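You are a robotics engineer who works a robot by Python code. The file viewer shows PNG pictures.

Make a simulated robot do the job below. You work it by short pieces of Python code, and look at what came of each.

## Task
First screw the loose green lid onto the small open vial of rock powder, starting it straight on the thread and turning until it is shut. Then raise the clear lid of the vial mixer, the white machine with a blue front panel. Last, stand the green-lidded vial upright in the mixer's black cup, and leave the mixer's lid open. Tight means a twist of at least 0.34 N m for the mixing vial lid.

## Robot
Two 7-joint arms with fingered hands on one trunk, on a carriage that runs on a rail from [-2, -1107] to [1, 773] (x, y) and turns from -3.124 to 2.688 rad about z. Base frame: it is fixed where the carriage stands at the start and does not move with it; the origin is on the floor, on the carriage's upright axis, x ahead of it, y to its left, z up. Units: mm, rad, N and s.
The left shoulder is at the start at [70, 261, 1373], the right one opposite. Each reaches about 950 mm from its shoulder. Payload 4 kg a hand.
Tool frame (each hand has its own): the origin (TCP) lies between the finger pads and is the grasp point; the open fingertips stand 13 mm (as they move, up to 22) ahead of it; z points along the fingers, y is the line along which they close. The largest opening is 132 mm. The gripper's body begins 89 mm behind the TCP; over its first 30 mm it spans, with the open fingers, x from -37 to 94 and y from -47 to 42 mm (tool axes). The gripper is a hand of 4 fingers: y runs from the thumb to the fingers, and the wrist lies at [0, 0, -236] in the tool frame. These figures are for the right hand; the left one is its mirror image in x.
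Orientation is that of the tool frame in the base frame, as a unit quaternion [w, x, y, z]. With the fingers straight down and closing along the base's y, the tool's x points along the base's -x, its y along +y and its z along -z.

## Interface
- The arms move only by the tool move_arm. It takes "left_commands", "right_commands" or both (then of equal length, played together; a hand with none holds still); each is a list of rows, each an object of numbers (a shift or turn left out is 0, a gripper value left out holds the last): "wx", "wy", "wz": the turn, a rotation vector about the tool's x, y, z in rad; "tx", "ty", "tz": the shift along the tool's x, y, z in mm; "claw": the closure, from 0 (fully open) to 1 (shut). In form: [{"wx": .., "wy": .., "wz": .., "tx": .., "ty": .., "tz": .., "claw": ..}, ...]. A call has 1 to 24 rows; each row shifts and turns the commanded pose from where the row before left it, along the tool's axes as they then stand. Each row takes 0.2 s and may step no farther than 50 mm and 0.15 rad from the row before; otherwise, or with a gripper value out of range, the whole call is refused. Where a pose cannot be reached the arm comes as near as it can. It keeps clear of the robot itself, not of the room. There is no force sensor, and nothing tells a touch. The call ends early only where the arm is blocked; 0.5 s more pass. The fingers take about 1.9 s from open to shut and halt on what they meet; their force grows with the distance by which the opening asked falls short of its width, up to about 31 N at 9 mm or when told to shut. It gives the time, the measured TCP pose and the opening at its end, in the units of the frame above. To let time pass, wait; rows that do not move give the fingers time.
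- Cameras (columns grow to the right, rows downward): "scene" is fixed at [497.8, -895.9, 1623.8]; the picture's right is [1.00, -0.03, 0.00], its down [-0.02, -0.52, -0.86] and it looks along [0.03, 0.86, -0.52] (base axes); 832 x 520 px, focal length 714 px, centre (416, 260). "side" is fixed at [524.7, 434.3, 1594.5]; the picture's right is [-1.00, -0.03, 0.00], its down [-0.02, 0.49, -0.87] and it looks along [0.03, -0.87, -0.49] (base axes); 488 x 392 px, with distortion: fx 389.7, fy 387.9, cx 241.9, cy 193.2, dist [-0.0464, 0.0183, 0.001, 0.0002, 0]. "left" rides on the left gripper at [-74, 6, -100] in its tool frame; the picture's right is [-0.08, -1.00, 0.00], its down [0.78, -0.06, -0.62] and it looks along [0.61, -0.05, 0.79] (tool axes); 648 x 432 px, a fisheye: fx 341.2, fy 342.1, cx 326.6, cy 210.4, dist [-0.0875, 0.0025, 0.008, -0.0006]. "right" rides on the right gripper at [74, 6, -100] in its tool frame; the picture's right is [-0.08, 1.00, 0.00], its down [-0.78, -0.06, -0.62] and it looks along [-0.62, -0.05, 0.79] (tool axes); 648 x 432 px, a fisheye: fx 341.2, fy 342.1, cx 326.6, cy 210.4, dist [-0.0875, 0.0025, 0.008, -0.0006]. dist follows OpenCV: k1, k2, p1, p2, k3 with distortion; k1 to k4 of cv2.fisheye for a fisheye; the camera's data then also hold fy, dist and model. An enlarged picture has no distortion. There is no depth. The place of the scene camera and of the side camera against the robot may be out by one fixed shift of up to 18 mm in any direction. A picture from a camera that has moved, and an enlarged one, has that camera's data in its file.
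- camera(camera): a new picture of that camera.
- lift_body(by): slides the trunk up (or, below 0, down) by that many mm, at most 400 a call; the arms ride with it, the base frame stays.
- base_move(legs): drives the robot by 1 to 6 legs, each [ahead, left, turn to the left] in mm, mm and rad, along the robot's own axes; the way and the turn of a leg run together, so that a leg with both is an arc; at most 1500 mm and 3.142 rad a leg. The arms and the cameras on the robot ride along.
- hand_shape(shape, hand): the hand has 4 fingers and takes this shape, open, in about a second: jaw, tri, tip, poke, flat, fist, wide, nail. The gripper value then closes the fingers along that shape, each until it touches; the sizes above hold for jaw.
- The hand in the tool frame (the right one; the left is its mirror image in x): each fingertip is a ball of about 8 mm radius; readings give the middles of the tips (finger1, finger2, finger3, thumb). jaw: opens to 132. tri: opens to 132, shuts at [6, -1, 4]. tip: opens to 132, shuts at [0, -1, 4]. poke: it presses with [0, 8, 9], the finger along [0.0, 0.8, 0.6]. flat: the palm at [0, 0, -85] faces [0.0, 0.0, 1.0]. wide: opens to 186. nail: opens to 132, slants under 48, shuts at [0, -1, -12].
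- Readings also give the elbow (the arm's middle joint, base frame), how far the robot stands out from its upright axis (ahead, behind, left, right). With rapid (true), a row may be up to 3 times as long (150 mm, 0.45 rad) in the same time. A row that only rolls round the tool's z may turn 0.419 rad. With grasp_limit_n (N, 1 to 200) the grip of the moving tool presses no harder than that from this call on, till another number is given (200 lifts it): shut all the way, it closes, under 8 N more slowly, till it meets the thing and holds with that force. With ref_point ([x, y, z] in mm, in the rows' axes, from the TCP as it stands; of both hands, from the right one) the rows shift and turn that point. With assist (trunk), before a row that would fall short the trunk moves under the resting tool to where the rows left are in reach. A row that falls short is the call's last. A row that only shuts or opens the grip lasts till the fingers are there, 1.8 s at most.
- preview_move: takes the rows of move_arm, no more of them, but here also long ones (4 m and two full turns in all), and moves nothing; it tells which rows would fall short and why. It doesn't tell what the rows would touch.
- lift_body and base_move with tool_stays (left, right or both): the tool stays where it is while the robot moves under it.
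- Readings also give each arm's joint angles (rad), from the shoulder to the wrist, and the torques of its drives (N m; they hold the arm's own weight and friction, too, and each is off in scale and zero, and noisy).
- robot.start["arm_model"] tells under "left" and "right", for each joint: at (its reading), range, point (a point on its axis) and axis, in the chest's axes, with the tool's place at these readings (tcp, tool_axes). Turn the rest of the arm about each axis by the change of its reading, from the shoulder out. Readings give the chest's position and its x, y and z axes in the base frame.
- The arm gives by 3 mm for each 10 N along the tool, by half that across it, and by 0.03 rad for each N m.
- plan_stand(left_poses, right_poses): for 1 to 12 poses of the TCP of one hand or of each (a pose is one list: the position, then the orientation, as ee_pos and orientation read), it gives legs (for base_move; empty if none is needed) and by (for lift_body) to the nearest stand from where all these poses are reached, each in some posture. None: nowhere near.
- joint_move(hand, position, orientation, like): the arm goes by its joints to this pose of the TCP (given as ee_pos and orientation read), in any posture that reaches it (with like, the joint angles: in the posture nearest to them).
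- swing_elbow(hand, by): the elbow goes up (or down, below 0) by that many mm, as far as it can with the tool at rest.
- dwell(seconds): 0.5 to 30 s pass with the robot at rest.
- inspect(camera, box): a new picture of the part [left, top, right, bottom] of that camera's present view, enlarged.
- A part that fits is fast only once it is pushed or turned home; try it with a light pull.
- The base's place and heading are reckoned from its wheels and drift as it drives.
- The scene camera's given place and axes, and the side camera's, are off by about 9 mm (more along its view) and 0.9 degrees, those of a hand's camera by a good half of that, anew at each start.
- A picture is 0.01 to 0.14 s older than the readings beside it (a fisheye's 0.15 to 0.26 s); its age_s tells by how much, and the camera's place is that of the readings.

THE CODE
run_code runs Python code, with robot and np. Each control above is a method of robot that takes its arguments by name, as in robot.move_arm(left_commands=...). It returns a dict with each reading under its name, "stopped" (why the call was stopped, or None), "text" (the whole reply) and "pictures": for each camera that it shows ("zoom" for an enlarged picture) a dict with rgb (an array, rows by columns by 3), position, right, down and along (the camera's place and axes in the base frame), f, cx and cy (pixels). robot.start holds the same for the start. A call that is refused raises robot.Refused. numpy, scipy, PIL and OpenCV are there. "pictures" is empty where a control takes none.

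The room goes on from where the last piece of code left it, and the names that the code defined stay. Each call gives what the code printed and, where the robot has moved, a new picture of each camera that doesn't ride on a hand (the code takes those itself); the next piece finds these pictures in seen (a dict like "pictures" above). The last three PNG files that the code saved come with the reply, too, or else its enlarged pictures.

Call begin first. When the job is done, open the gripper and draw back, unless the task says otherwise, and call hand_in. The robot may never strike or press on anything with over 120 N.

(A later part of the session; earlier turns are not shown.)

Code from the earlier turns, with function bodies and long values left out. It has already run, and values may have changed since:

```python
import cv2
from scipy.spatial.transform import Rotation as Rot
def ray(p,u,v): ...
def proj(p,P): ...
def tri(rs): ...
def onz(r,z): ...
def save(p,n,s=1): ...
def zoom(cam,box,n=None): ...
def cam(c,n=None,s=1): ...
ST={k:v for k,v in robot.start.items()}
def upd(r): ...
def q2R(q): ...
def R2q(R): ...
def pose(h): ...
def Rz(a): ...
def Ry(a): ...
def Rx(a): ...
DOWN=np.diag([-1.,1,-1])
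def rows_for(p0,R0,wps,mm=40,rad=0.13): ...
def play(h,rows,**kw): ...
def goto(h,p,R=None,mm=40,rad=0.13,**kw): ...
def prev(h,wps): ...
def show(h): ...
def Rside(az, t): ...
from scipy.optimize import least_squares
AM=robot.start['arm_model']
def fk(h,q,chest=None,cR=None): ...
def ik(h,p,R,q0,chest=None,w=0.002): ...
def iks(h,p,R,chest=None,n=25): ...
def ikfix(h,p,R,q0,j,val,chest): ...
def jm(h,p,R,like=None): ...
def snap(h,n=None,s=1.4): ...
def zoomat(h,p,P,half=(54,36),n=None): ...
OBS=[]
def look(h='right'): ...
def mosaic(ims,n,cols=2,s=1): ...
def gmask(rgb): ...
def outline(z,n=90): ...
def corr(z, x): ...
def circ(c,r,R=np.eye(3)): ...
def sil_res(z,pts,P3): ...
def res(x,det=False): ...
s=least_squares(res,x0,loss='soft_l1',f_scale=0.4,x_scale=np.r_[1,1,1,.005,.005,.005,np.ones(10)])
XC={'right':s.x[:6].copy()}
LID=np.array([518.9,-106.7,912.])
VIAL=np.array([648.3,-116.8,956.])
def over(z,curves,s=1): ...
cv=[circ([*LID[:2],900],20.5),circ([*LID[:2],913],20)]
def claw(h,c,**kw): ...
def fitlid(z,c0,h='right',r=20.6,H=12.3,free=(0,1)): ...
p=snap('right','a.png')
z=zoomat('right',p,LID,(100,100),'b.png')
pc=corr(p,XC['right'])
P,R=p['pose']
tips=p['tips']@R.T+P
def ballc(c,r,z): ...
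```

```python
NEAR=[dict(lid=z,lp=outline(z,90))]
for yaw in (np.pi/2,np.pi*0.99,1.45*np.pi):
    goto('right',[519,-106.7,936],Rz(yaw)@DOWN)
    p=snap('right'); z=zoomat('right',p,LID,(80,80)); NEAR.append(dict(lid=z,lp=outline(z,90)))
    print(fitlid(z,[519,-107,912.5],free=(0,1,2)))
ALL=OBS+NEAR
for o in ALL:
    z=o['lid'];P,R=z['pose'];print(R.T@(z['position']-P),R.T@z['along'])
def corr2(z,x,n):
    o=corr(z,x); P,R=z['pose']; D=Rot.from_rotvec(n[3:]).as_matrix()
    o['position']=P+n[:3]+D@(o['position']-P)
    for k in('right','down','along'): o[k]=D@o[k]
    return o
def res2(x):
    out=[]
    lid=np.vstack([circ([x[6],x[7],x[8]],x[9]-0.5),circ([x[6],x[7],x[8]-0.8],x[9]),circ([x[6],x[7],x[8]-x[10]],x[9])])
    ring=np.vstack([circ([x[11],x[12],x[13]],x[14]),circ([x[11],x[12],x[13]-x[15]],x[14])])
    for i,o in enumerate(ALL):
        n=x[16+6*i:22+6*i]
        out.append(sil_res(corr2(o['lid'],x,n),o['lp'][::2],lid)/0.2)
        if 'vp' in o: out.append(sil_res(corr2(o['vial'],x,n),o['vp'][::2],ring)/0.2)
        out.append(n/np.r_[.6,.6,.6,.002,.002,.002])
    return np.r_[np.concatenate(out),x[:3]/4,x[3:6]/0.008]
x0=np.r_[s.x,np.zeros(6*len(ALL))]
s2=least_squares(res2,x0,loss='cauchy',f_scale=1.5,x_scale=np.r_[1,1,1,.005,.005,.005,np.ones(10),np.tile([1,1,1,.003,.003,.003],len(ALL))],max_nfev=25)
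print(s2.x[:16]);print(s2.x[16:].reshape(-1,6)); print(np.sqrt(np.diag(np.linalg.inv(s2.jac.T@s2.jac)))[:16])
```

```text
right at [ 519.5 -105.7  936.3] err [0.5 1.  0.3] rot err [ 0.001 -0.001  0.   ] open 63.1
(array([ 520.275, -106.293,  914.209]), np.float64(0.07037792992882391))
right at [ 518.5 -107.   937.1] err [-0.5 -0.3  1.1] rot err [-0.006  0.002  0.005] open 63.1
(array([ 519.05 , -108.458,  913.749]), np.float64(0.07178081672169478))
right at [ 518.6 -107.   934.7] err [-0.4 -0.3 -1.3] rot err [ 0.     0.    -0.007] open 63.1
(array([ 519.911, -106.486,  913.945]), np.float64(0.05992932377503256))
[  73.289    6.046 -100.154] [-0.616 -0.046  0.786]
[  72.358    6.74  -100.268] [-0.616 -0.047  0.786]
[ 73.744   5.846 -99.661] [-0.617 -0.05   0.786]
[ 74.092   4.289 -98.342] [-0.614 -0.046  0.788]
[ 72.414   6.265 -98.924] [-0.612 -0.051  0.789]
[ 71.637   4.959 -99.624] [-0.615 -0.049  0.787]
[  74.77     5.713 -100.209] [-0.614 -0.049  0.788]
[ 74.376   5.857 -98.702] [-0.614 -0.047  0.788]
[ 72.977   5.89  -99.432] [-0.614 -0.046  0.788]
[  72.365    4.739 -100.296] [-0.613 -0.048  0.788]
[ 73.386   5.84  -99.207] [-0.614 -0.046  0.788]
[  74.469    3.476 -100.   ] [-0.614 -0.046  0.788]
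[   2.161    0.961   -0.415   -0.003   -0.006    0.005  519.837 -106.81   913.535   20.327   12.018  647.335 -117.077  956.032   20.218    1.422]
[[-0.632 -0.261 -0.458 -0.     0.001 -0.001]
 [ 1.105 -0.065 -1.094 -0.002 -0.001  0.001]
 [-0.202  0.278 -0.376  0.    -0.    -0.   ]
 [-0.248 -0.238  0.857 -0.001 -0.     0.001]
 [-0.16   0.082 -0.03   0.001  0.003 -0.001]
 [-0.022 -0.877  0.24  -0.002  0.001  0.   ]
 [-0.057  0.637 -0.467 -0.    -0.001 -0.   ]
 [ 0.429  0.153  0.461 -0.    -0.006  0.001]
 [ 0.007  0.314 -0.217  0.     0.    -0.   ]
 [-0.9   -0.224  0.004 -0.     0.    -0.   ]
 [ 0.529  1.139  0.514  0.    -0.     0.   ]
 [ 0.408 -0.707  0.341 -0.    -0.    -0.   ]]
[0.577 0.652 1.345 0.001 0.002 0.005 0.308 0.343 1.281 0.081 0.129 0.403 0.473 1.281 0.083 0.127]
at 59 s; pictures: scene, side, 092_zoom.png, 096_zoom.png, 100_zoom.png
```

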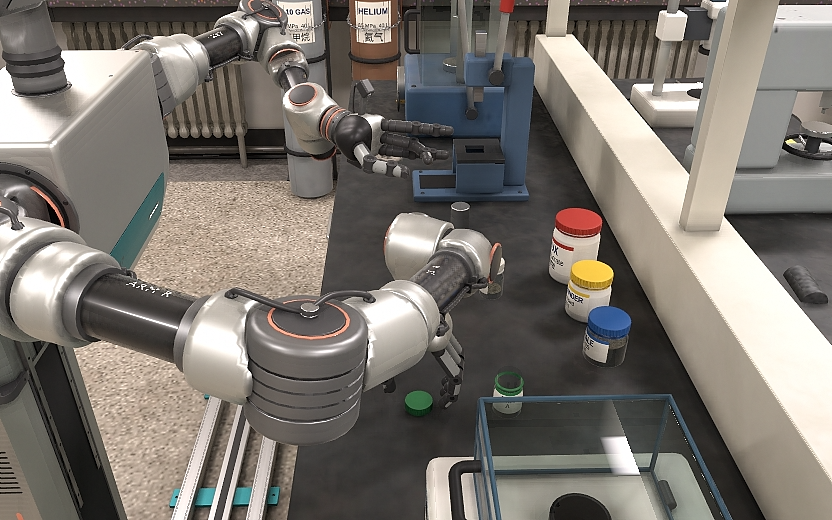

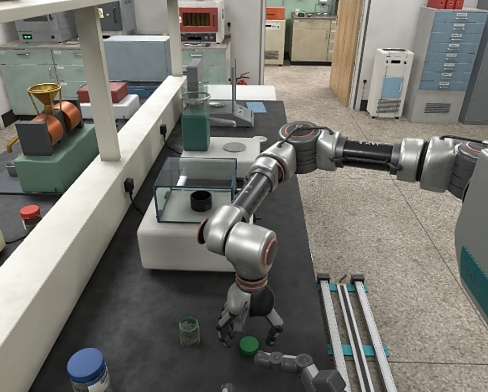

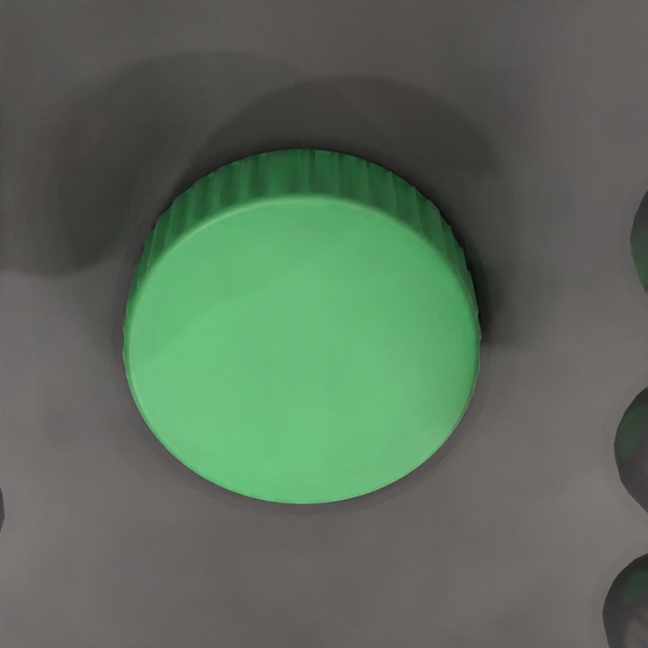

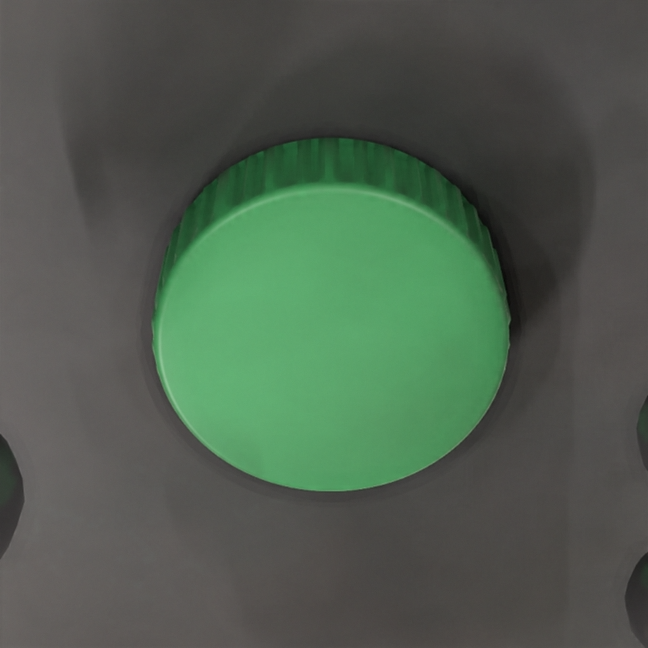

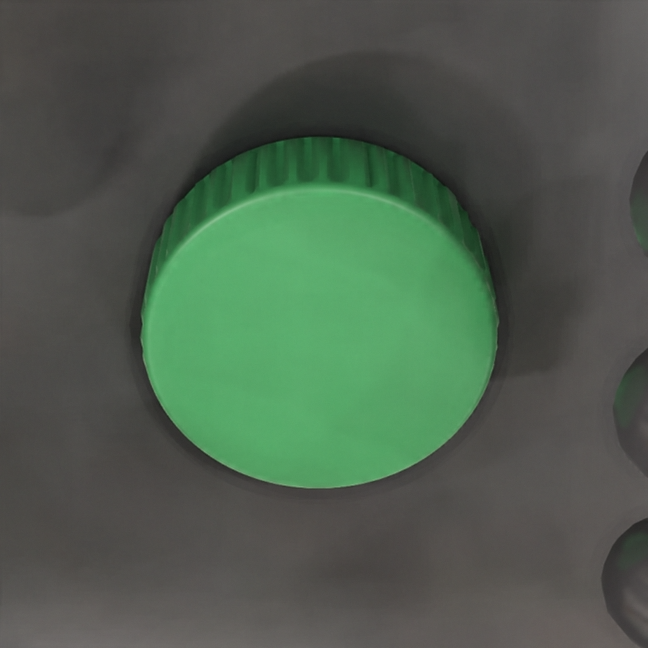

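```python
XC['right']=s2.x[:6].copy()
LID=np.array([519.8,-106.8,913.]); VIAL=np.array([647.3,-117.1,956.])
# fixed camera-in-tool transform from the mean of all pictures
def camtool(zs):
    ps=[];Rs=[]
    for z in zs:
        P,R=z['pose'];ps.append(R.T@(z['position']-P));Rs.append(R.T@np.stack([z['right'],z['down'],z['along']],1))
    return np.mean(ps,0),Rot.from_matrix(np.array(Rs)).mean().as_matrix()
CT={'right':camtool([o['lid'] for o in ALL])}; print(CT)
def intool(z,h='right'):
    o=dict(z);p,R=CT[h];x=XC[h];R=Rot.from_rotvec(x[3:]).as_matrix()@R
    o['position']=p+x[:3];o['right'],o['down'],o['along']=R.T; return o
CMD={}; ERR={'left':[],'right':[]}
def sync(h): CMD[h]=pose(h); ERR[h]=[]
def mv(h,p=None,R=None,mm=30,rad=0.13,quiet=False,**kw):
    p0,R0=CMD[h]
    p=p0 if p is None else np.array(p,float); R=R0 if R is None else R
    r=play(h,rows_for(p0,R0,[(p,R)],mm,rad),**kw); CMD[h]=(p,R)
    p1,R1=pose(h); e=np.r_[p1-p,Rot.from_matrix(R1@R.T).as_rotvec()]; ERR[h].append(e)
    if not quiet: print(h,'at',p1,'err',e[:3],e[3:],'open',ST[h+'_opening'],'tau',ST[h+'_joint torques'])
    return r
def trim(h,n=None):
    e=np.mean(ERR[h][-n:] if n else ERR[h],0);p,R=CMD[h];CMD[h]=(p+e[:3],Rot.from_rotvec(e[3:]).as_matrix()@R);ERR[h]=[];print('trim',e)
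RT=Rz(1.45*np.pi)@DOWN
sync('right')
for zz in (934,930,926): mv('right',[519.8,-106.8,zz],RT)
trim('right')
for zz in (922,918,916): mv('right',[519.8,-106.8,zz],RT)
p=snap('right','a.png'); z=zoomat('right',p,LID,(130,130),'b.png'); print(fitlid(z,[519,-107,912.5],r=20.4,H=11.6,free=(0,1,2)))
zoom('side',[215,300,285,370],'c.png');
```

```text
{'right': (array([ 73.323,   5.472, -99.568]), array([[-0.077, -0.785, -0.615],
       [ 0.997, -0.061, -0.048],
       [-0.   , -0.616,  0.787]]))}
right at [ 517.8 -107.8  935.6] err [-2.  -1.   1.6] [ 0.001 -0.002  0.007] open 63.1 tau [21.79, 0.1, 8.76, 0.82, 0.86, -0.05, -0.07]
right at [ 519.5 -108.3  930.2] err [-0.3 -1.5  0.2] [0.    0.    0.004] open 63.1 tau [21.82, 0.56, 8.61, 0.89, 0.86, -0.05, 0.03]
right at [ 520.3 -107.3  926.3] err [ 0.5 -0.5  0.3] [0.    0.    0.004] open 63.1 tau [21.32, 1.11, 8.67, 1.06, 0.75, -0.07, -0.09]
trim [-0.6   -1.     0.7    0.    -0.001  0.005]
right at [ 519.4 -105.5  921.5] err [-0.4  1.3 -0.5] [0.    0.    0.004] open 63.1 tau [21.89, 0.94, 8.56, 1.05, 0.74, -0.1, -0.04]
right at [ 519.4 -107.6  917.8] err [-0.4 -0.8 -0.2] [0.002 0.001 0.004] open 63.1 tau [21.95, 0.93, 8.68, 0.76, 0.81, -0.06, -0.06]
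right at [ 519.  -108.4  914.2] err [-0.8 -1.6 -1.8] [0.002 0.001 0.004] open 63.1 tau [21.72, 0.06, 8.34, 0.86, 0.81, -0.02, -0.03]
(array([ 520.305, -107.959,  913.674]), np.float64(0.05871992343399984))
at 63 s; pictures: scene, side, a.png, b.png, c.png
```

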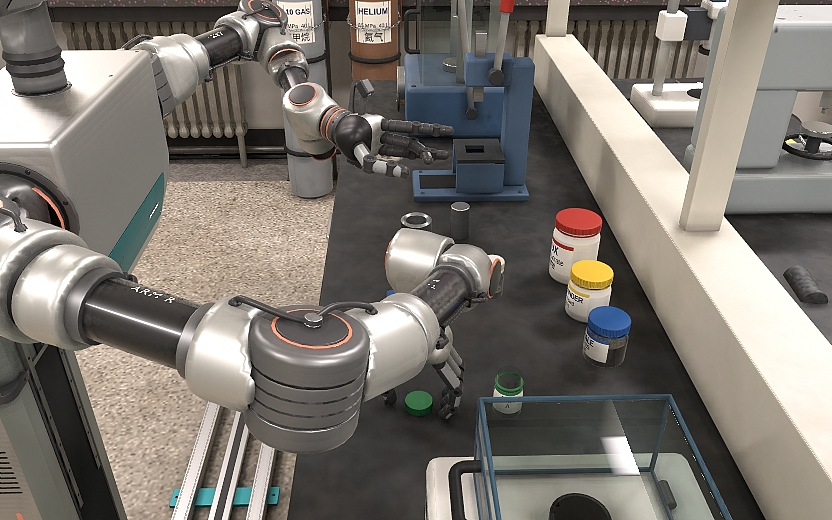

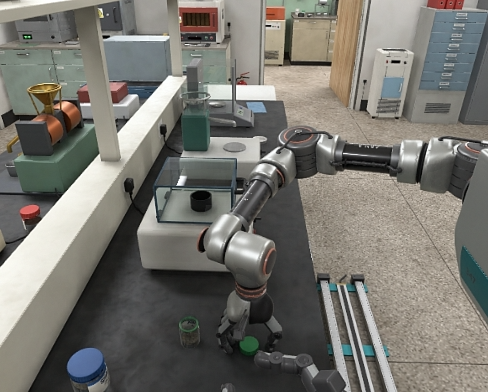

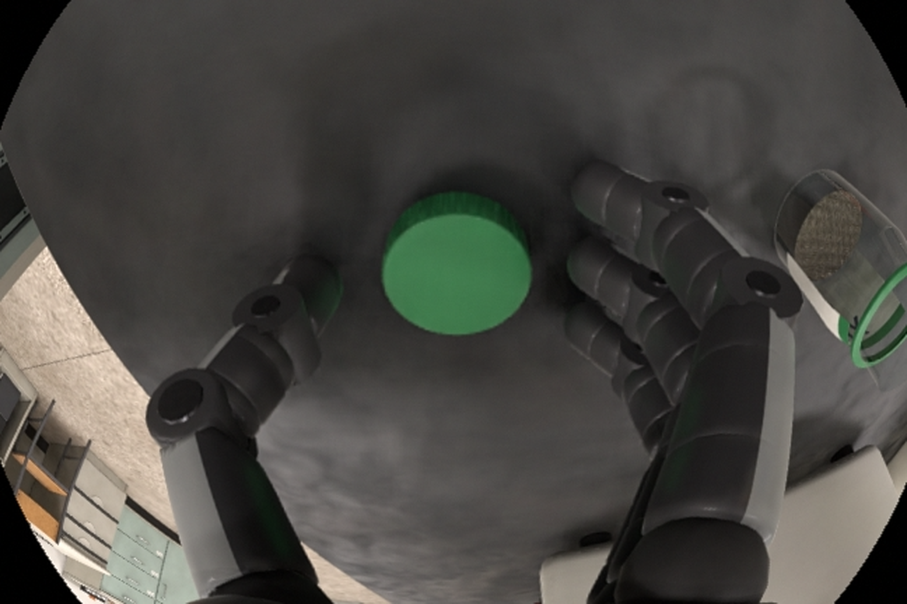

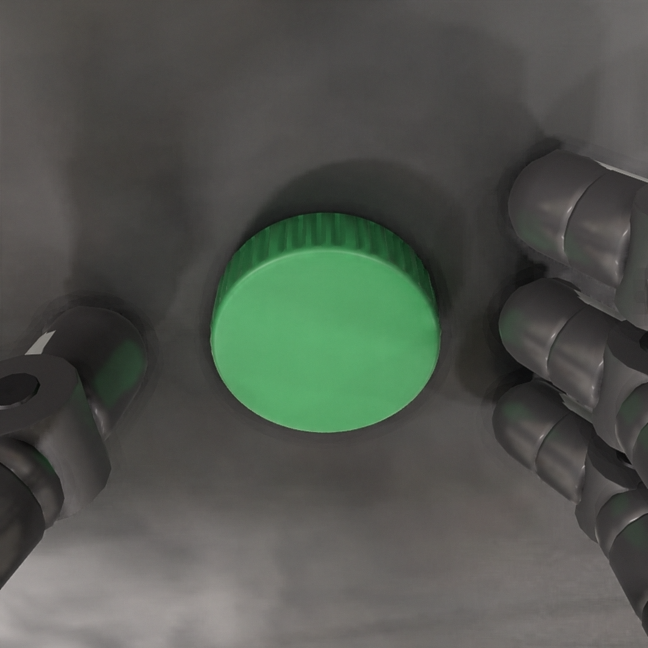

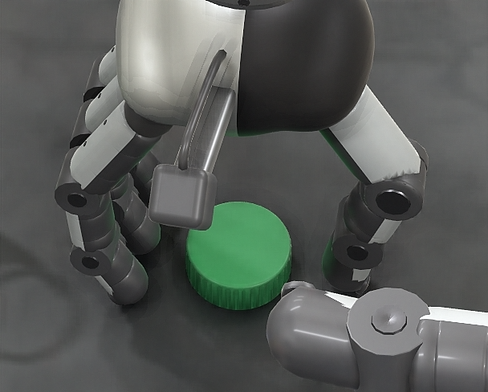

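```python
def lidmodel(c,Rl,r=20.33,H=12.0):
    n=Rl[:,2]  # pointing from top to bottom (tool z)
    return np.vstack([circ(c,r-0.5,Rl),circ(c+0.8*n,r,Rl),circ(c+H*n,r,Rl)])
def lid_in_tool(z,tilt=False,c0=(0,0,1),pts=None,draw=None):
    zt=intool(z); pts=outline(z,200) if pts is None else pts
    def f(x):
        Rl=Rot.from_rotvec([x[3],x[4],0]).as_matrix() if tilt else np.eye(3)
        return sil_res(zt,pts,lidmodel(x[:3],Rl))
    s=least_squares(f,np.r_[c0,0,0] if tilt else np.array(c0,float),loss='cauchy',f_scale=0.15,x_scale=[1,1,1,.03,.03][:5 if tilt else 3])
    if draw:
        Rl=Rot.from_rotvec([s.x[3],s.x[4],0]).as_matrix() if tilt else np.eye(3)
        M=lidmodel(s.x[:3],Rl); save(dict(rgb=over(zt,[M[:72],M[144:]],1.5)),draw)
    return s.x,round(float(np.median(np.abs(s.fun))),3)
zl=zoom('right',[245,110,405,270]); print(lid_in_tool(zl),lid_in_tool(zl,True,draw='a.png')); show('right')
```

```text
(array([-0.514,  0.511,  2.075]), 0.042) (array([-0.526,  0.46 ,  2.148, -0.006, -0.004]), 0.041)
right [ 518.9 -108.4  914.3] [-0.001, 0.759, 0.651, 0.0] open 63.1 
 tips [[23.2, 38.4, 5.0], [-0.5, 38.3, 4.9], [-23.0, 39.5, 4.9], [0.1, -41.0, 4.1]] 
 q [1.492, 0.499, -1.754, 1.609, -1.651, 1.351, -1.864] 
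 tau [22.17, 0.4, 8.76, 0.91, 0.87, -0.01, -0.03] elbow [409.8, -410.2, 1225.8]
at 63 s; pictures: a.png
```

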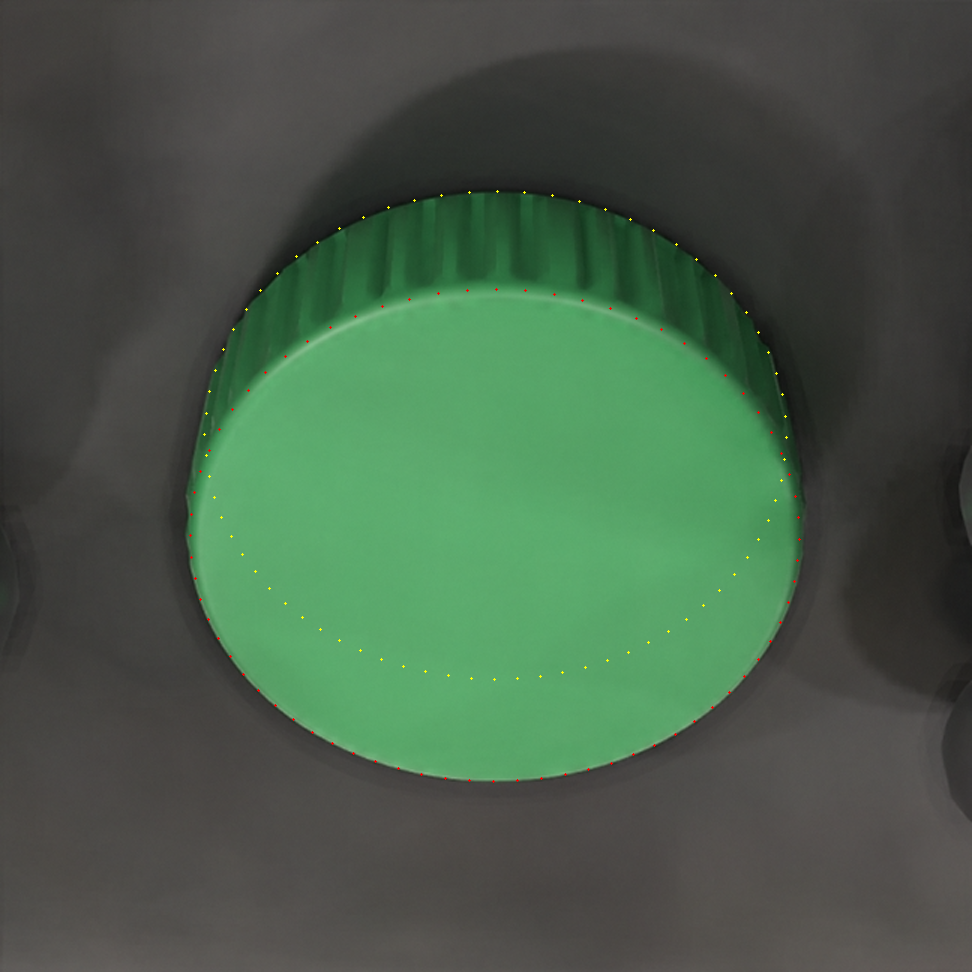

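```python
BOX=[245,110,405,270]
p0,R0=CMD['right']
p0=p0+R0@np.array([-0.5,0.5,0])
for dz in (0.8,1.6,2.2):
    mv('right',p0-[0,0,dz]); upd(robot.dwell(seconds=0.5))
    zl=zoom('right',BOX); print(dz,lid_in_tool(zl),ST['right_fingertips'])
save(zl,'a.png')
```

```text
right at [ 518.9 -106.5  915.3] err [-1.316  0.872  0.1  ] [ 0.001 -0.002  0.004] open 63.1 tau [21.93, 0.27, 8.11, 1.23, 0.73, -0.07, 0.0]
0.8 (array([-0.531,  0.504,  1.349]), 0.043) [[23.2, 38.4, 5.0], [-0.5, 38.3, 4.9], [-23.0, 39.5, 4.9], [0.1, -41.0, 4.1]]
right at [ 519.  -106.1  914.5] err [-1.216  1.272  0.1  ] [-0.    -0.003  0.004] open 63.3 tau [21.17, -0.1, 7.79, 1.36, 0.75, -0.16, -0.07]
1.6 (array([-1.421,  0.603,  1.052]), 0.042) [[23.0, 40.0, 5.0], [-0.6, 39.9, 5.3], [-23.0, 39.5, 4.9], [0.1, -41.0, 4.1]]
right at [ 519.  -106.   914.3] err [-1.216  1.372  0.5  ] [ 0.001 -0.004  0.004] open 63.7 tau [19.8, 0.05, 7.21, 0.88, 0.8, 0.0, -0.05]
2.2 (array([-1.444,  0.623,  0.933]), 0.04) [[22.5, 40.1, 4.4], [-0.6, 39.9, 5.3], [-23.1, 38.9, 5.3], [-0.1, -41.1, 2.6]]
at 66 s; pictures: scene, side, a.png
```

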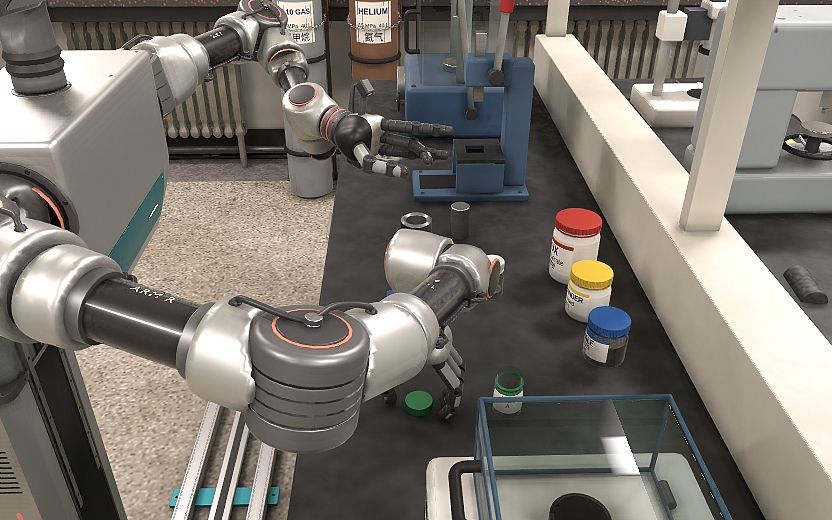

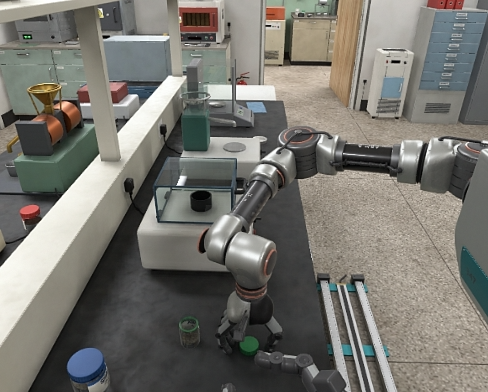

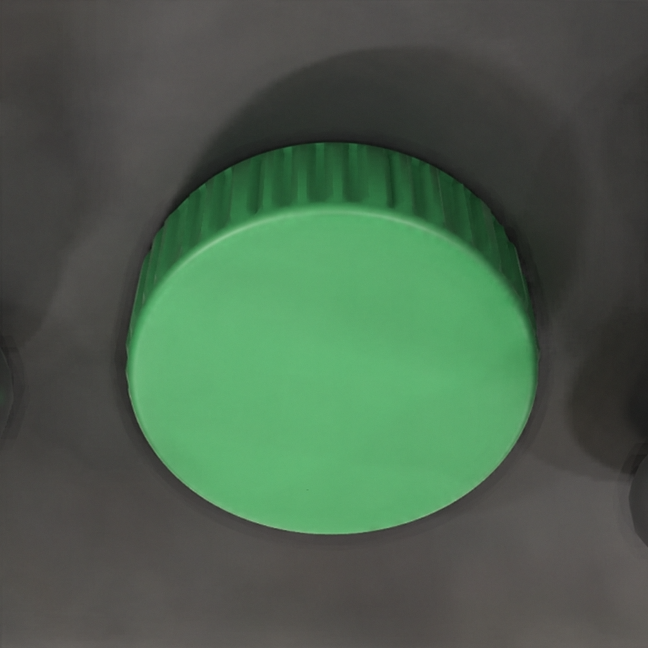

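```python
mv('right',p0+[0,0,1]+R0@np.array([-1.0,0.4,0]))
mv('right',p0-[0,0,1.0]+R0@np.array([-1.0,0.4,0])); upd(robot.dwell(seconds=0.5))
print(lid_in_tool(zoom('right',BOX)))
claw('right',1.0,grasp_limit_n=10); upd(robot.dwell(seconds=1.0)); show('right')
zl=zoom('right',BOX); print(lid_in_tool(zl),lid_in_tool(zl,True,draw='a.png')); snap('right','b.png');
```

```text
right at [ 520.4 -109.1  916.3] err [-0.054 -0.678 -0.7  ] [ 0.001 -0.002  0.004] open 63.0 tau [21.77, 0.54, 8.94, 0.6, 0.91, 0.06, -0.07]
right at [ 520.  -107.8  914.4] err [-0.454  0.622 -0.6  ] [ 0.003 -0.     0.004] open 63.1 tau [22.37, 0.36, 8.5, 0.83, 0.77, 0.05, -0.01]
(array([-0.051, -0.539,  1.225]), 0.045)
right open 36.6 [[23.2, 26.9, 4.2], [0.0, 28.4, 5.1], [-22.8, 26.7, 4.8], [0.8, -29.0, 4.2]]
right [ 520.1 -107.7  914.9] [0.0, 0.759, 0.651, 0.001] open 28.1 
 tips [[22.8, 14.4, 6.1], [-0.2, 27.3, 5.6], [-22.7, 12.4, 6.5], [0.0, -27.7, 4.2]] 
 q [1.491, 0.501, -1.754, 1.607, -1.653, 1.351, -1.866] 
 tau [21.08, 0.76, 7.83, 1.1, 0.98, 0.07, -0.09] elbow [412.3, -413.5, 1228.6]
(array([0.1  , 0.331, 0.732]), 0.23) (array([ 0.108,  0.177,  0.689, -0.014,  0.001]), 0.226)
at 70 s; pictures: scene, side, a.png, b.png
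```

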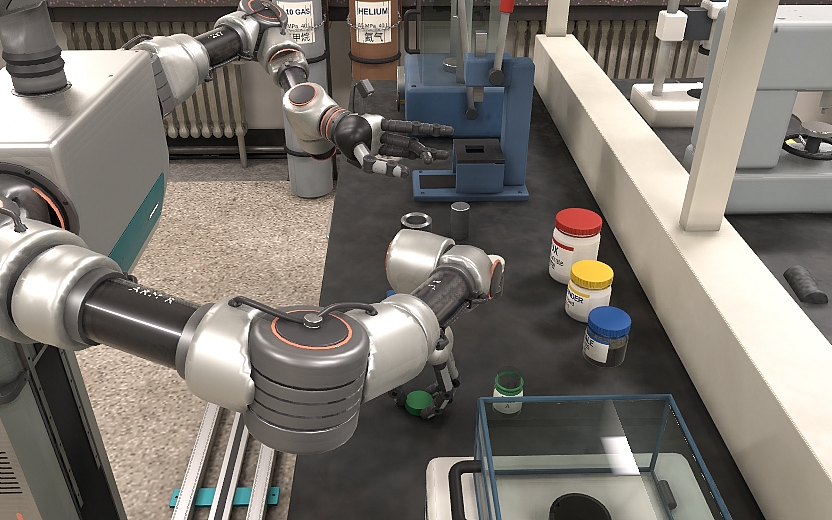

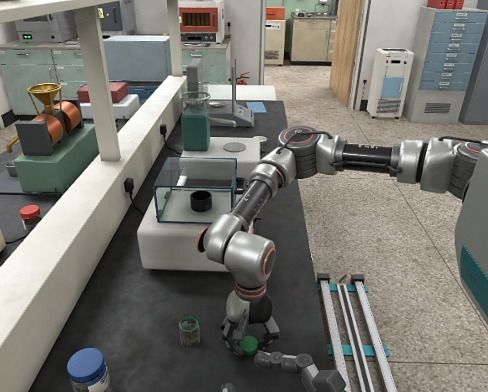

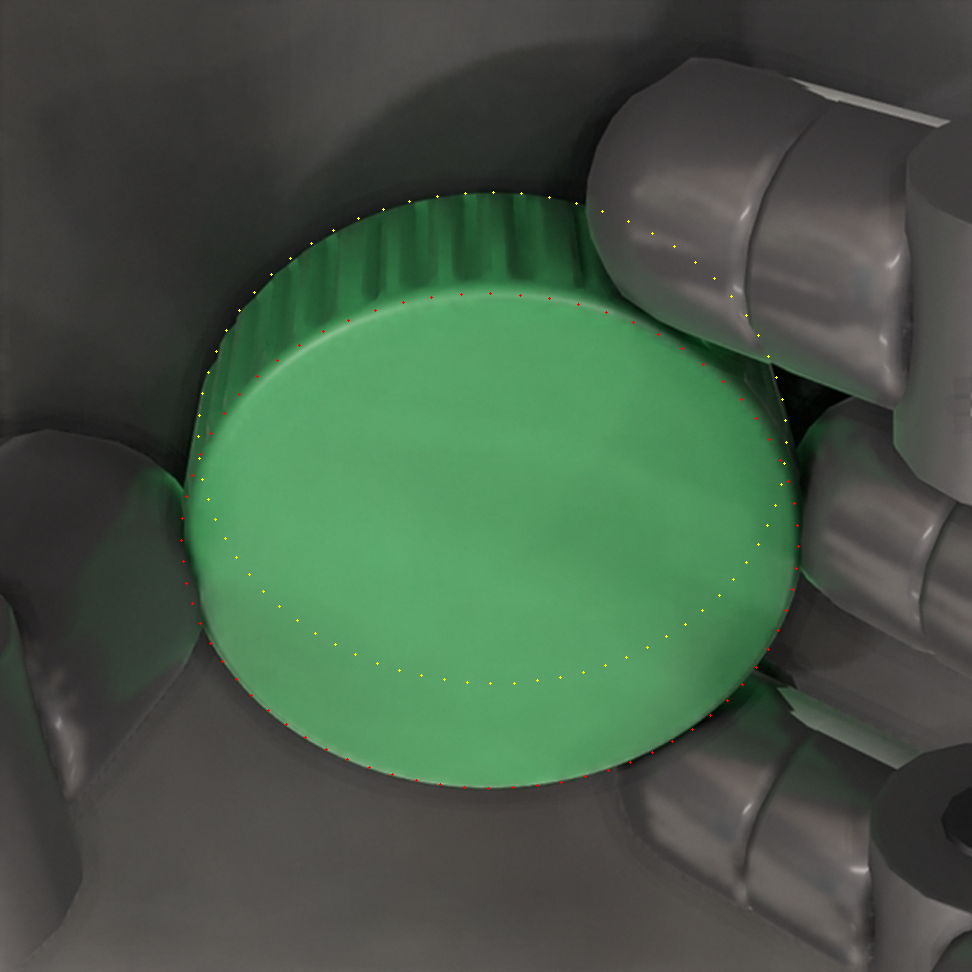

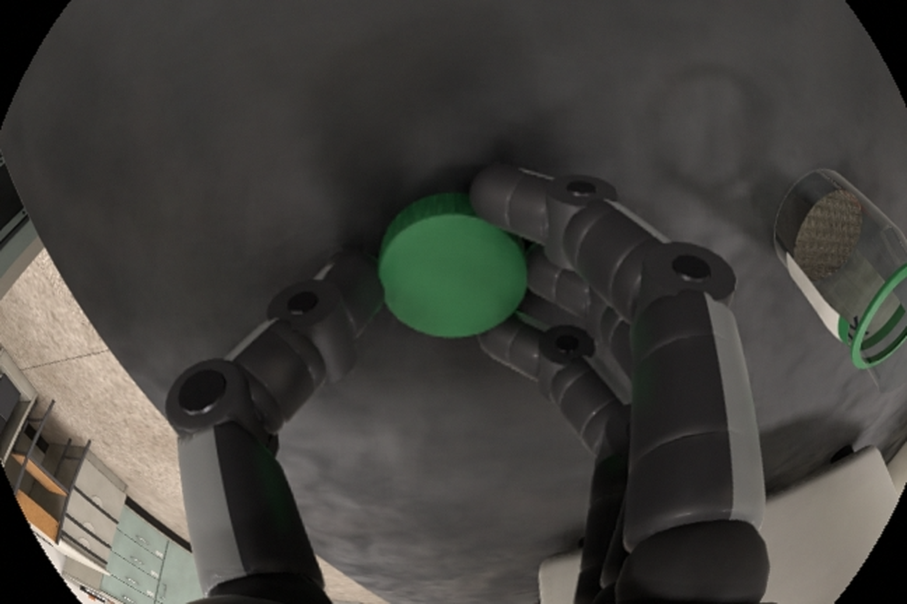

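```python
p,R=CMD['right']
mv('right',p+[0,0,16],mm=4); mv('right',p+[0,0,100],mm=20); upd(robot.dwell(seconds=0.5))
def gmask2(rgb,t=0.25):
    a=rgb.astype(float); g=(a[...,1]-(a[...,0]+a[...,2])/2)/(a[...,1]+15)
    return cv2.GaussianBlur(g,(0,0),0.7)
def lidpts(z,x0):
    # sample edges along normals of the model's silhouette, on the arcs that the fingers leave free
    from scipy.ndimage import map_coordinates as mc
    a=z['rgb'].astype(float); G=cv2.GaussianBlur(a[...,1]-(a[...,0]+a[...,2])/2,(0,0),0.8)
    zt=intool(z); Rl=Rot.from_rotvec([x0[3],x0[4],0]).as_matrix(); c=np.array(x0[:3]); out=[]
    for kind,angs,r,d in (('far',np.radians(np.arange(165,245,3)),19.83,0),('bot',np.radians(np.arange(-62,12,3)),20.33,12),('near',np.radians(np.arange(-60,25,3)),20.0,0.4)):
        for t in angs:
            e=Rl@np.array([np.cos(t),np.sin(t),0]); P=c+d*Rl[:,2]+r*e
            u0,u1=proj(zt,[P,P+e]); n=(u1-u0)/np.linalg.norm(u1-u0); ss=np.arange(-14,14,.25)
            q=u0+ss[:,None]*n-.5; v=mc(G,[q[:,1],q[:,0]],order=1); g=-np.gradient(v); k=np.argmax(g)
            out.append((kind,t,r,d,u0+ss[k]*n))
    return out
def lidfit(z,x0=(0,0,1,0,0),draw=None):
    zt=intool(z); x=np.array(x0,float)
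    for it in range(3):
        o=lidpts(z,x); pts=np.array([e[4] for e in o if e[0]!='near'])
        near=np.array([ray(zt,*e[4])[1] for e in o if e[0]=='near']); C=zt['position']
        def f(x):
            Rl=Rot.from_rotvec([x[3],x[4],0]).as_matrix(); n=Rl[:,2]; c=x[:3]+0.5*n
            X=C+near*(((c-C)@n)/(near@n))[:,None]; rr=np.linalg.norm(X-c,axis=1)
            return np.r_[sil_res(zt,pts,lidmodel(x[:3],Rl)),(rr-np.median(rr))*0.5]
        s=least_squares(f,x,loss='cauchy',f_scale=0.1,x_scale=[1,1,1,.03,.03]); x=s.x
    if draw:
        M=lidmodel(x[:3],Rot.from_rotvec([x[3],x[4],0]).as_matrix()); im=over(zt,[M[:72],M[144:]],1.4)
        for e in o: cv2.circle(im,tuple((e[4]*1.4).astype(int).tolist()),2,(0,0,255),-1)
        save(dict(rgb=im),draw)
    return x,round(float(np.median(np.abs(s.fun))),3)
print('on table, held',lidfit(zl))
zl2=zoom('right',BOX); print(lidfit(zl2,draw='a.png')); show('right')
zoom('scene',[380,310,460,380],'b.png');
```

```text
right at [ 518.5 -108.4  929.7] err [-1.954  0.022 -1.3  ] [ 0.001 -0.002  0.004] open 26.8 tau [22.01, 0.78, 8.43, 0.74, 0.95, 0.04, -0.08]
right at [ 518.3 -109.  1014. ] err [-2.154 -0.578 -1.   ] [ 0.001 -0.002  0.004] open 26.7 tau [22.28, -0.26, 8.95, -0.09, 0.92, 0.08, 0.0]
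on table, held (array([-0.016,  0.65 ,  0.806,  0.026,  0.007]), 0.024)
(array([ 0.203,  0.363, -0.144,  0.004,  0.001]), 0.029)
right [ 518.3 -108.9 1013.8] [-0.001, 0.759, 0.651, 0.001] open 26.7 
 tips [[23.4, 14.6, 5.8], [0.3, 25.7, 4.6], [-22.5, 13.2, 5.0], [0.4, -27.3, 2.7]] 
 q [1.62, 0.525, -1.676, 1.658, -1.536, 1.485, -1.861] 
 tau [21.68, -0.34, 8.84, -0.31, 0.9, 0.0, -0.07] elbow [406.0, -418.9, 1277.0]
at 73 s; pictures: scene, side, a.png, b.png
```

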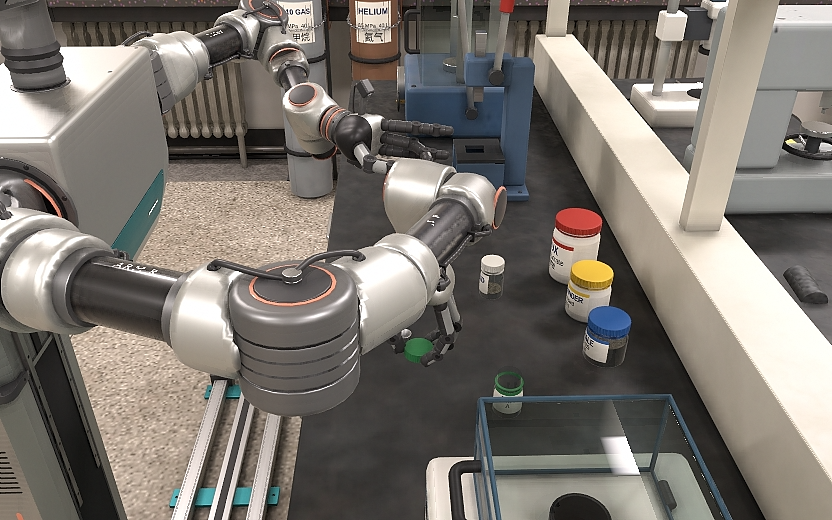

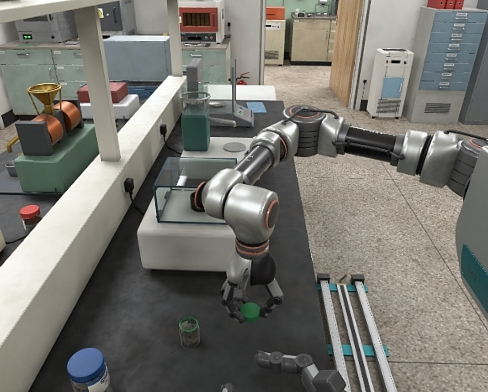

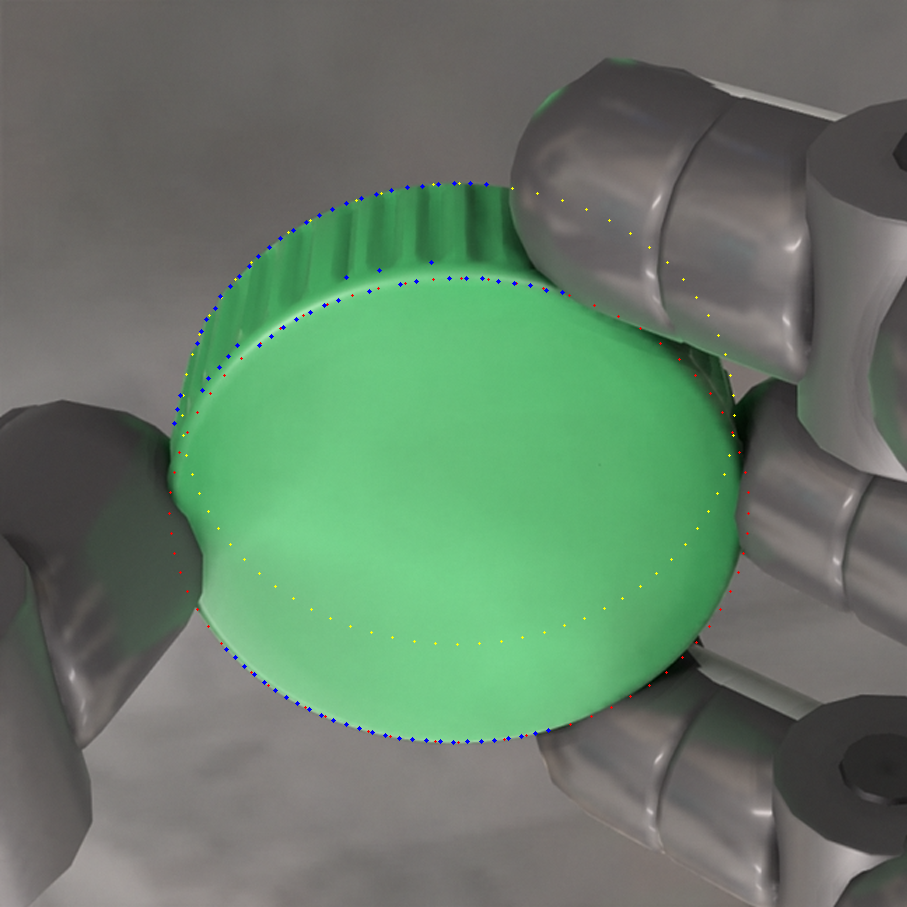

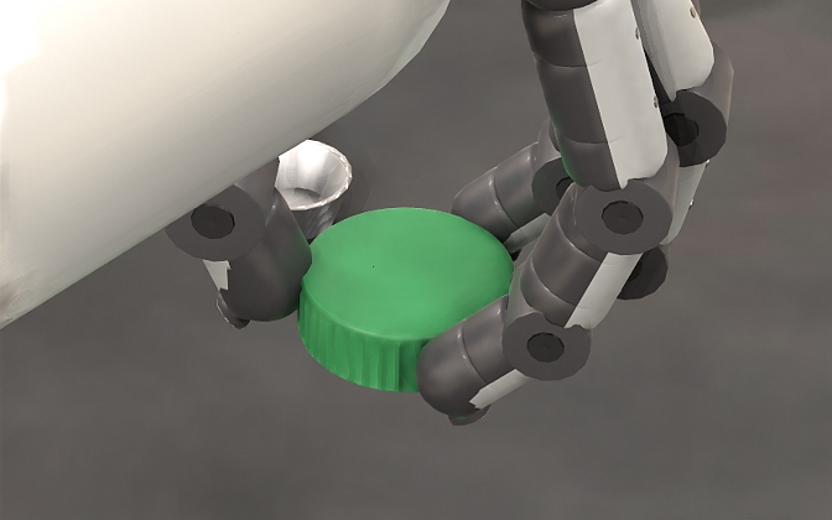

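```python
trim('right',2)
mv('right',[600,-200,1120])
RL=Rside(-0.7,0.22)
def axes(h,q):
    m=AM[h];R=np.eye(3);out=[]
    for i in range(7):
        a=np.array(m['axis'][i]);a=a/np.linalg.norm(a);out.append(R@a);R=R@Rot.from_rotvec(a*(q[i]-m['at'][i])).as_matrix()
    return np.array(out)
PL=np.array([647.3,-117.1,936])-3.5*RL[:,2]
for q0 in ([1.288,0.237,-2.1,1.387,-0.897,-0.651,-2.258],[1.275,0.263,-1.8,1.643,2.711,0.653,0.255]):
  for P in (PL,PL-RL[:,2]*80,np.array([520,150,1170.])):
    q=np.array(q0)
    for v in(-1.5,-1.8,-2.1):
        q,e=ikfix('left',P,RL,q,2,v,None); pts=fk('left',q)[2]; a6=axes('left',q)[5]
        print(P.round(),q,'elb',pts[3].round(),'wr',pts[5].round(),'a6',a6.round(2))
```

```text
trim [-2.054 -0.278 -1.15   0.001 -0.002  0.004]
right at [ 601.3 -200.4 1119.3] err [ 1.3 -0.4 -0.7] [ 0.003  0.003 -0.006] open 26.7 tau [23.56, -0.95, 8.16, -0.52, 0.84, 0.08, -0.03]
[ 645. -115.  937.] [ 0.808  0.299 -1.5    1.501 -0.626 -0.539 -3.121] elb [ 335.  340. 1011.] wr [468.  34. 988.] a6 [-0.15  0.16 -0.98]
[ 645. -115.  937.] [ 1.038  0.312 -1.8    1.492 -0.681 -0.637 -2.773] elb [ 380.  345. 1071.] wr [468.  34. 988.] a6 [ 0.08  0.41 -0.91]
[ 645. -115.  937.] [ 1.261  0.26  -2.1    1.494 -0.671 -0.752 -2.479] elb [ 415.  329. 1135.] wr [468.  34. 988.] a6 [ 0.26  0.58 -0.77]
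[585. -65. 954.] [ 0.739  0.474 -1.5    1.804 -0.6   -0.653 -3.217] elb [ 304.  402. 1007.] wr [ 409.   84. 1006.] a6 [-0.21  0.08 -0.97]
[585. -65. 954.] [ 0.996  0.488 -1.8    1.793 -0.667 -0.752 -2.894] elb [ 354.  408. 1069.] wr [ 409.   84. 1006.] a6 [-0.    0.32 -0.95]
[585. -65. 954.] [ 1.245  0.434 -2.1    1.791 -0.679 -0.871 -2.613] elb [ 396.  392. 1135.] wr [ 409.   84. 1006.] a6 [ 0.18  0.51 -0.84]
[ 520.  150. 1170.] [ 1.127  1.255 -1.5    2.517 -0.106 -0.581 -3.31 ] elb [ 202.  604. 1201.] wr [ 344.  299. 1222.] a6 [-0.27  0.01 -0.96]
[ 520.  150. 1170.] [ 1.405  1.267 -1.8    2.491 -0.233 -0.551 -3.134] elb [ 207.  606. 1231.] wr [ 344.  299. 1222.] a6 [-0.16  0.15 -0.98]
[ 520.  150. 1170.] [ 1.687  1.253 -2.1    2.464 -0.365 -0.533 -2.948] elb [ 213.  605. 1262.] wr [ 344.  299. 1222.] a6 [-0.04  0.28 -0.96]
[ 645. -115.  937.] [ 1.047  0.325 -1.5    1.67   2.936  0.656 -0.207] elb [ 385.  349. 1082.] wr [468.  34. 988.] a6 [0.3  0.02 0.96]
[ 645. -115.  937.] [ 1.271  0.271 -1.8    1.686  2.855  0.77   0.152] elb [ 419.  330. 1146.] wr [468.  34. 988.] a6 [ 0.07 -0.25  0.96]
[ 645. -115.  937.] [ 1.484  0.144 -2.1    1.691  2.833  0.897  0.497] elb [ 440.  287. 1214.] wr [468.  34. 988.] a6 [-0.16 -0.49  0.86]
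[585. -65. 954.] [ 1.014  0.5   -1.5    1.966  2.934  0.774 -0.232] elb [ 361.  411. 1083.] wr [ 409.   84. 1006.] a6 [0.31 0.04 0.95]
[585. -65. 954.] [ 1.262  0.443 -1.8    1.982  2.851  0.892  0.09 ] elb [ 401.  392. 1149.] wr [ 409.   84. 1006.] a6 [ 0.11 -0.21  0.97]
[585. -65. 954.] [ 1.502  0.306 -2.1    1.989  2.816  1.032  0.416] elb [ 431.  346. 1221.] wr [ 409.   84. 1006.] a6 [-0.11 -0.44  0.89]
[ 520.  150. 1170.] [ 1.56   1.258 -1.5    2.425  3.709  0.534 -0.481] elb [ 214.  605. 1262.] wr [ 344.  299. 1222.] a6 [0.45 0.23 0.86]
[ 520.  150. 1170.] [ 1.846  1.231 -1.8    2.451  3.577  0.53  -0.283] elb [ 219.  601. 1296.] wr [ 344.  299. 1222.] a6 [0.34 0.08 0.94]
[ 520.  150. 1170.] [ 2.122  1.163 -2.1    2.487  3.394  0.548 -0.023] elb [ 225.  591. 1339.] wr [ 344.  299. 1222.] a6 [ 0.18 -0.12  0.98]
at 75 s; pictures: scene, side
```

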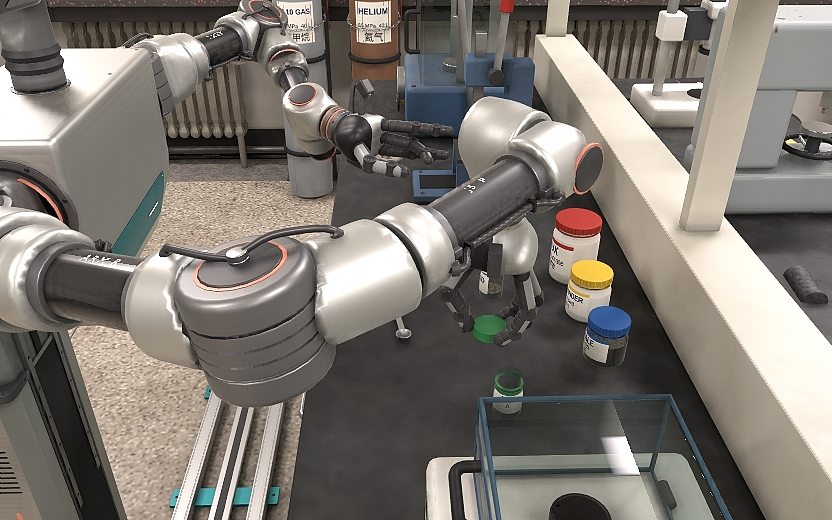

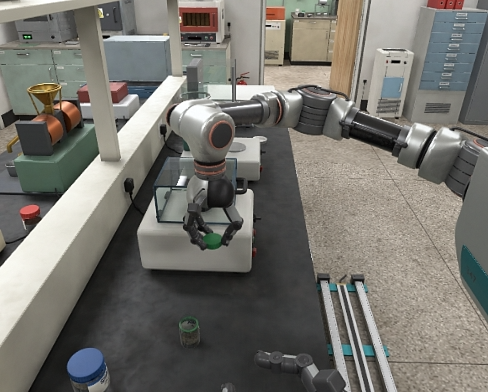

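```python
RL=Rside(-0.9,0.22); PL=np.array([647.3,-117.1,936])-3.5*RL[:,2]
for P,R in ((PL,RL),(PL-RL[:,2]*80,RL),(np.array([590,0,1050.]),RL),(np.array([600,100,1100.]),RL),(np.array([600,100,1100.]),Rside(-0.9,0.5)),(np.array([600,150,1130.]),Rside(-0.9,0.5))):
    q=np.array([1.275,0.263,-1.8,1.643,2.711,0.653,0.255])
    for v in(-1.5,-1.8,-2.1):
        q,e=ikfix('left',P,R,q,2,v,None); pts=fk('left',q)[2]; a6=axes('left',q)[5]
        print(P.round(),q,'elb',pts[3].round(),'wr',pts[5].round(),'a6',a6.round(2))
```

```text
[ 645. -114.  937.] [ 1.083  0.372 -1.5    1.585  3.066  0.337 -0.329] elb [ 388.  366. 1095.] wr [502.  66. 988.] a6 [0.38 0.04 0.92]
[ 645. -114.  937.] [ 1.287  0.329 -1.8    1.648  2.761  0.484  0.203] elb [ 416.  351. 1153.] wr [502.  66. 988.] a6 [-0.03 -0.29  0.96]
[ 645. -114.  937.] [ 1.481  0.22  -2.1    1.675  2.618  0.655  0.598] elb [ 437.  315. 1213.] wr [502.  66. 988.] a6 [-0.33 -0.49  0.81]
[597. -53. 954.] [ 1.067  0.578 -1.5    1.863  3.062  0.41  -0.325] elb [ 359.  437. 1105.] wr [ 453.  127. 1006.] a6 [0.38 0.04 0.92]
[597. -53. 954.] [ 1.293  0.533 -1.8    1.919  2.784  0.546  0.131] elb [ 392.  423. 1163.] wr [ 453.  127. 1006.] a6 [ 0.03 -0.25  0.97]
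[597. -53. 954.] [ 1.508  0.421 -2.1    1.948  2.624  0.717  0.493] elb [ 419.  387. 1224.] wr [ 453.  127. 1006.] a6 [-0.25 -0.44  0.86]
[ 590.    0. 1050.] [ 1.265  0.76  -1.5    2.029  3.385  0.409 -0.458] elb [ 349.  494. 1176.] wr [ 447.  181. 1102.] a6 [0.47 0.12 0.88]
[ 590.    0. 1050.] [ 1.516  0.715 -1.8    2.098  3.049  0.494  0.03 ] elb [ 370.  481. 1238.] wr [ 447.  181. 1102.] a6 [ 0.11 -0.19  0.98]
[ 590.    0. 1050.] [ 1.745  0.605 -2.1    2.148  2.792  0.632  0.443] elb [ 390.  450. 1302.] wr [ 447.  181. 1102.] a6 [-0.21 -0.42  0.88]
[ 600.  100. 1100.] [ 1.29   1.017 -1.5    1.929  4.369  0.115 -1.422] elb [ 284.  560. 1202.] wr [ 457.  281. 1152.] a6 [0.79 0.59 0.14]
[ 600.  100. 1100.] [ 1.414  1.013 -1.8    1.937  5.153 -0.107 -2.209] elb [ 289.  560. 1220.] wr [ 457.  281. 1152.] a6 [ 0.55  0.6  -0.58]
[ 600.  100. 1100.] [ 1.693  0.961 -2.1    1.92   4.902 -0.214 -1.825] elb [ 306.  550. 1275.] wr [ 457.  281. 1152.] a6 [ 0.72  0.64 -0.25]
[ 600.  100. 1100.] [ 1.422  0.969 -1.5    1.914  4.533  0.481 -1.476] elb [ 304.  549. 1229.] wr [ 471.  262. 1213.] a6 [0.81 0.58 0.08]
[ 600.  100. 1100.] [ 1.662  0.953 -1.8    1.913  4.567  0.34  -1.41 ] elb [ 310.  546. 1276.] wr [ 471.  262. 1213.] a6 [0.82 0.55 0.14]
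[ 600.  100. 1100.] [ 1.898  0.892 -2.1    1.913  4.583  0.185 -1.314] elb [ 317.  533. 1329.] wr [ 471.  262. 1213.] a6 [0.83 0.51 0.22]
[ 600.  150. 1130.] [ 1.452  1.09  -1.5    1.909  4.804  0.492 -1.747] elb [ 269.  576. 1240.] wr [ 471.  312. 1243.] a6 [ 0.72  0.68 -0.15]
[ 600.  150. 1130.] [ 1.683  1.085 -1.8    1.912  4.912  0.367 -1.79 ] elb [ 271.  575. 1277.] wr [ 471.  312. 1243.] a6 [ 0.7   0.69 -0.19]
[ 600.  150. 1130.] [ 1.899  1.05  -2.1    1.923  5.095  0.231 -1.913] elb [ 273.  570. 1314.] wr [ 471.  312. 1243.] a6 [ 0.64  0.71 -0.29]
at 75 s; pictures: none, as the robot has not moved
```

```python
mv('right',[560,-230,1200])
RL=Rside(-1.05,0.22); PL=np.array([647.3,-117.1,936])-3.5*RL[:,2]
P=np.array([560,40,1120.]); 
for R in (RL,Rside(-1.1,0.0),Rside(-1.2,0.0)):
    q,e=ikfix('left',P,R,np.array([1.5,0.6,-2.1,2.1,2.6,0.6,0.5]),2,-2.1,None); print(q,e)
q0=np.array(ST['left_joint angles'])
print(np.array([fk('left',q0+(q-q0)*s)[0] for s in np.linspace(0,1,8)]).round().tolist())
```

```text
right at [ 562.7 -230.9 1200.5] err [ 2.7 -0.9  0.5] [ 0.002  0.001 -0.006] open 26.6 tau [20.7, -2.05, 7.86, -1.78, 0.89, 0.07, -0.05]
[ 1.946  0.816 -2.1    2.253  2.821  0.326  0.456] 5.110425962948057e-15
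[ 1.749  0.864 -2.1    2.281  2.134  0.485  0.894] 1.1702205704811813e-09
[ 1.709  0.882 -2.1    2.234  1.796  0.418  1.18 ] 7.278073133247177e-13
[[520.0, 148.0, 1171.0], [524.0, 132.0, 1131.0], [518.0, 111.0, 1104.0], [510.0, 90.0, 1093.0], [506.0, 69.0, 1095.0], [513.0, 52.0, 1105.0], [532.0, 42.0, 1116.0], [560.0, 40.0, 1120.0]]
at 76 s; pictures: scene, side
```

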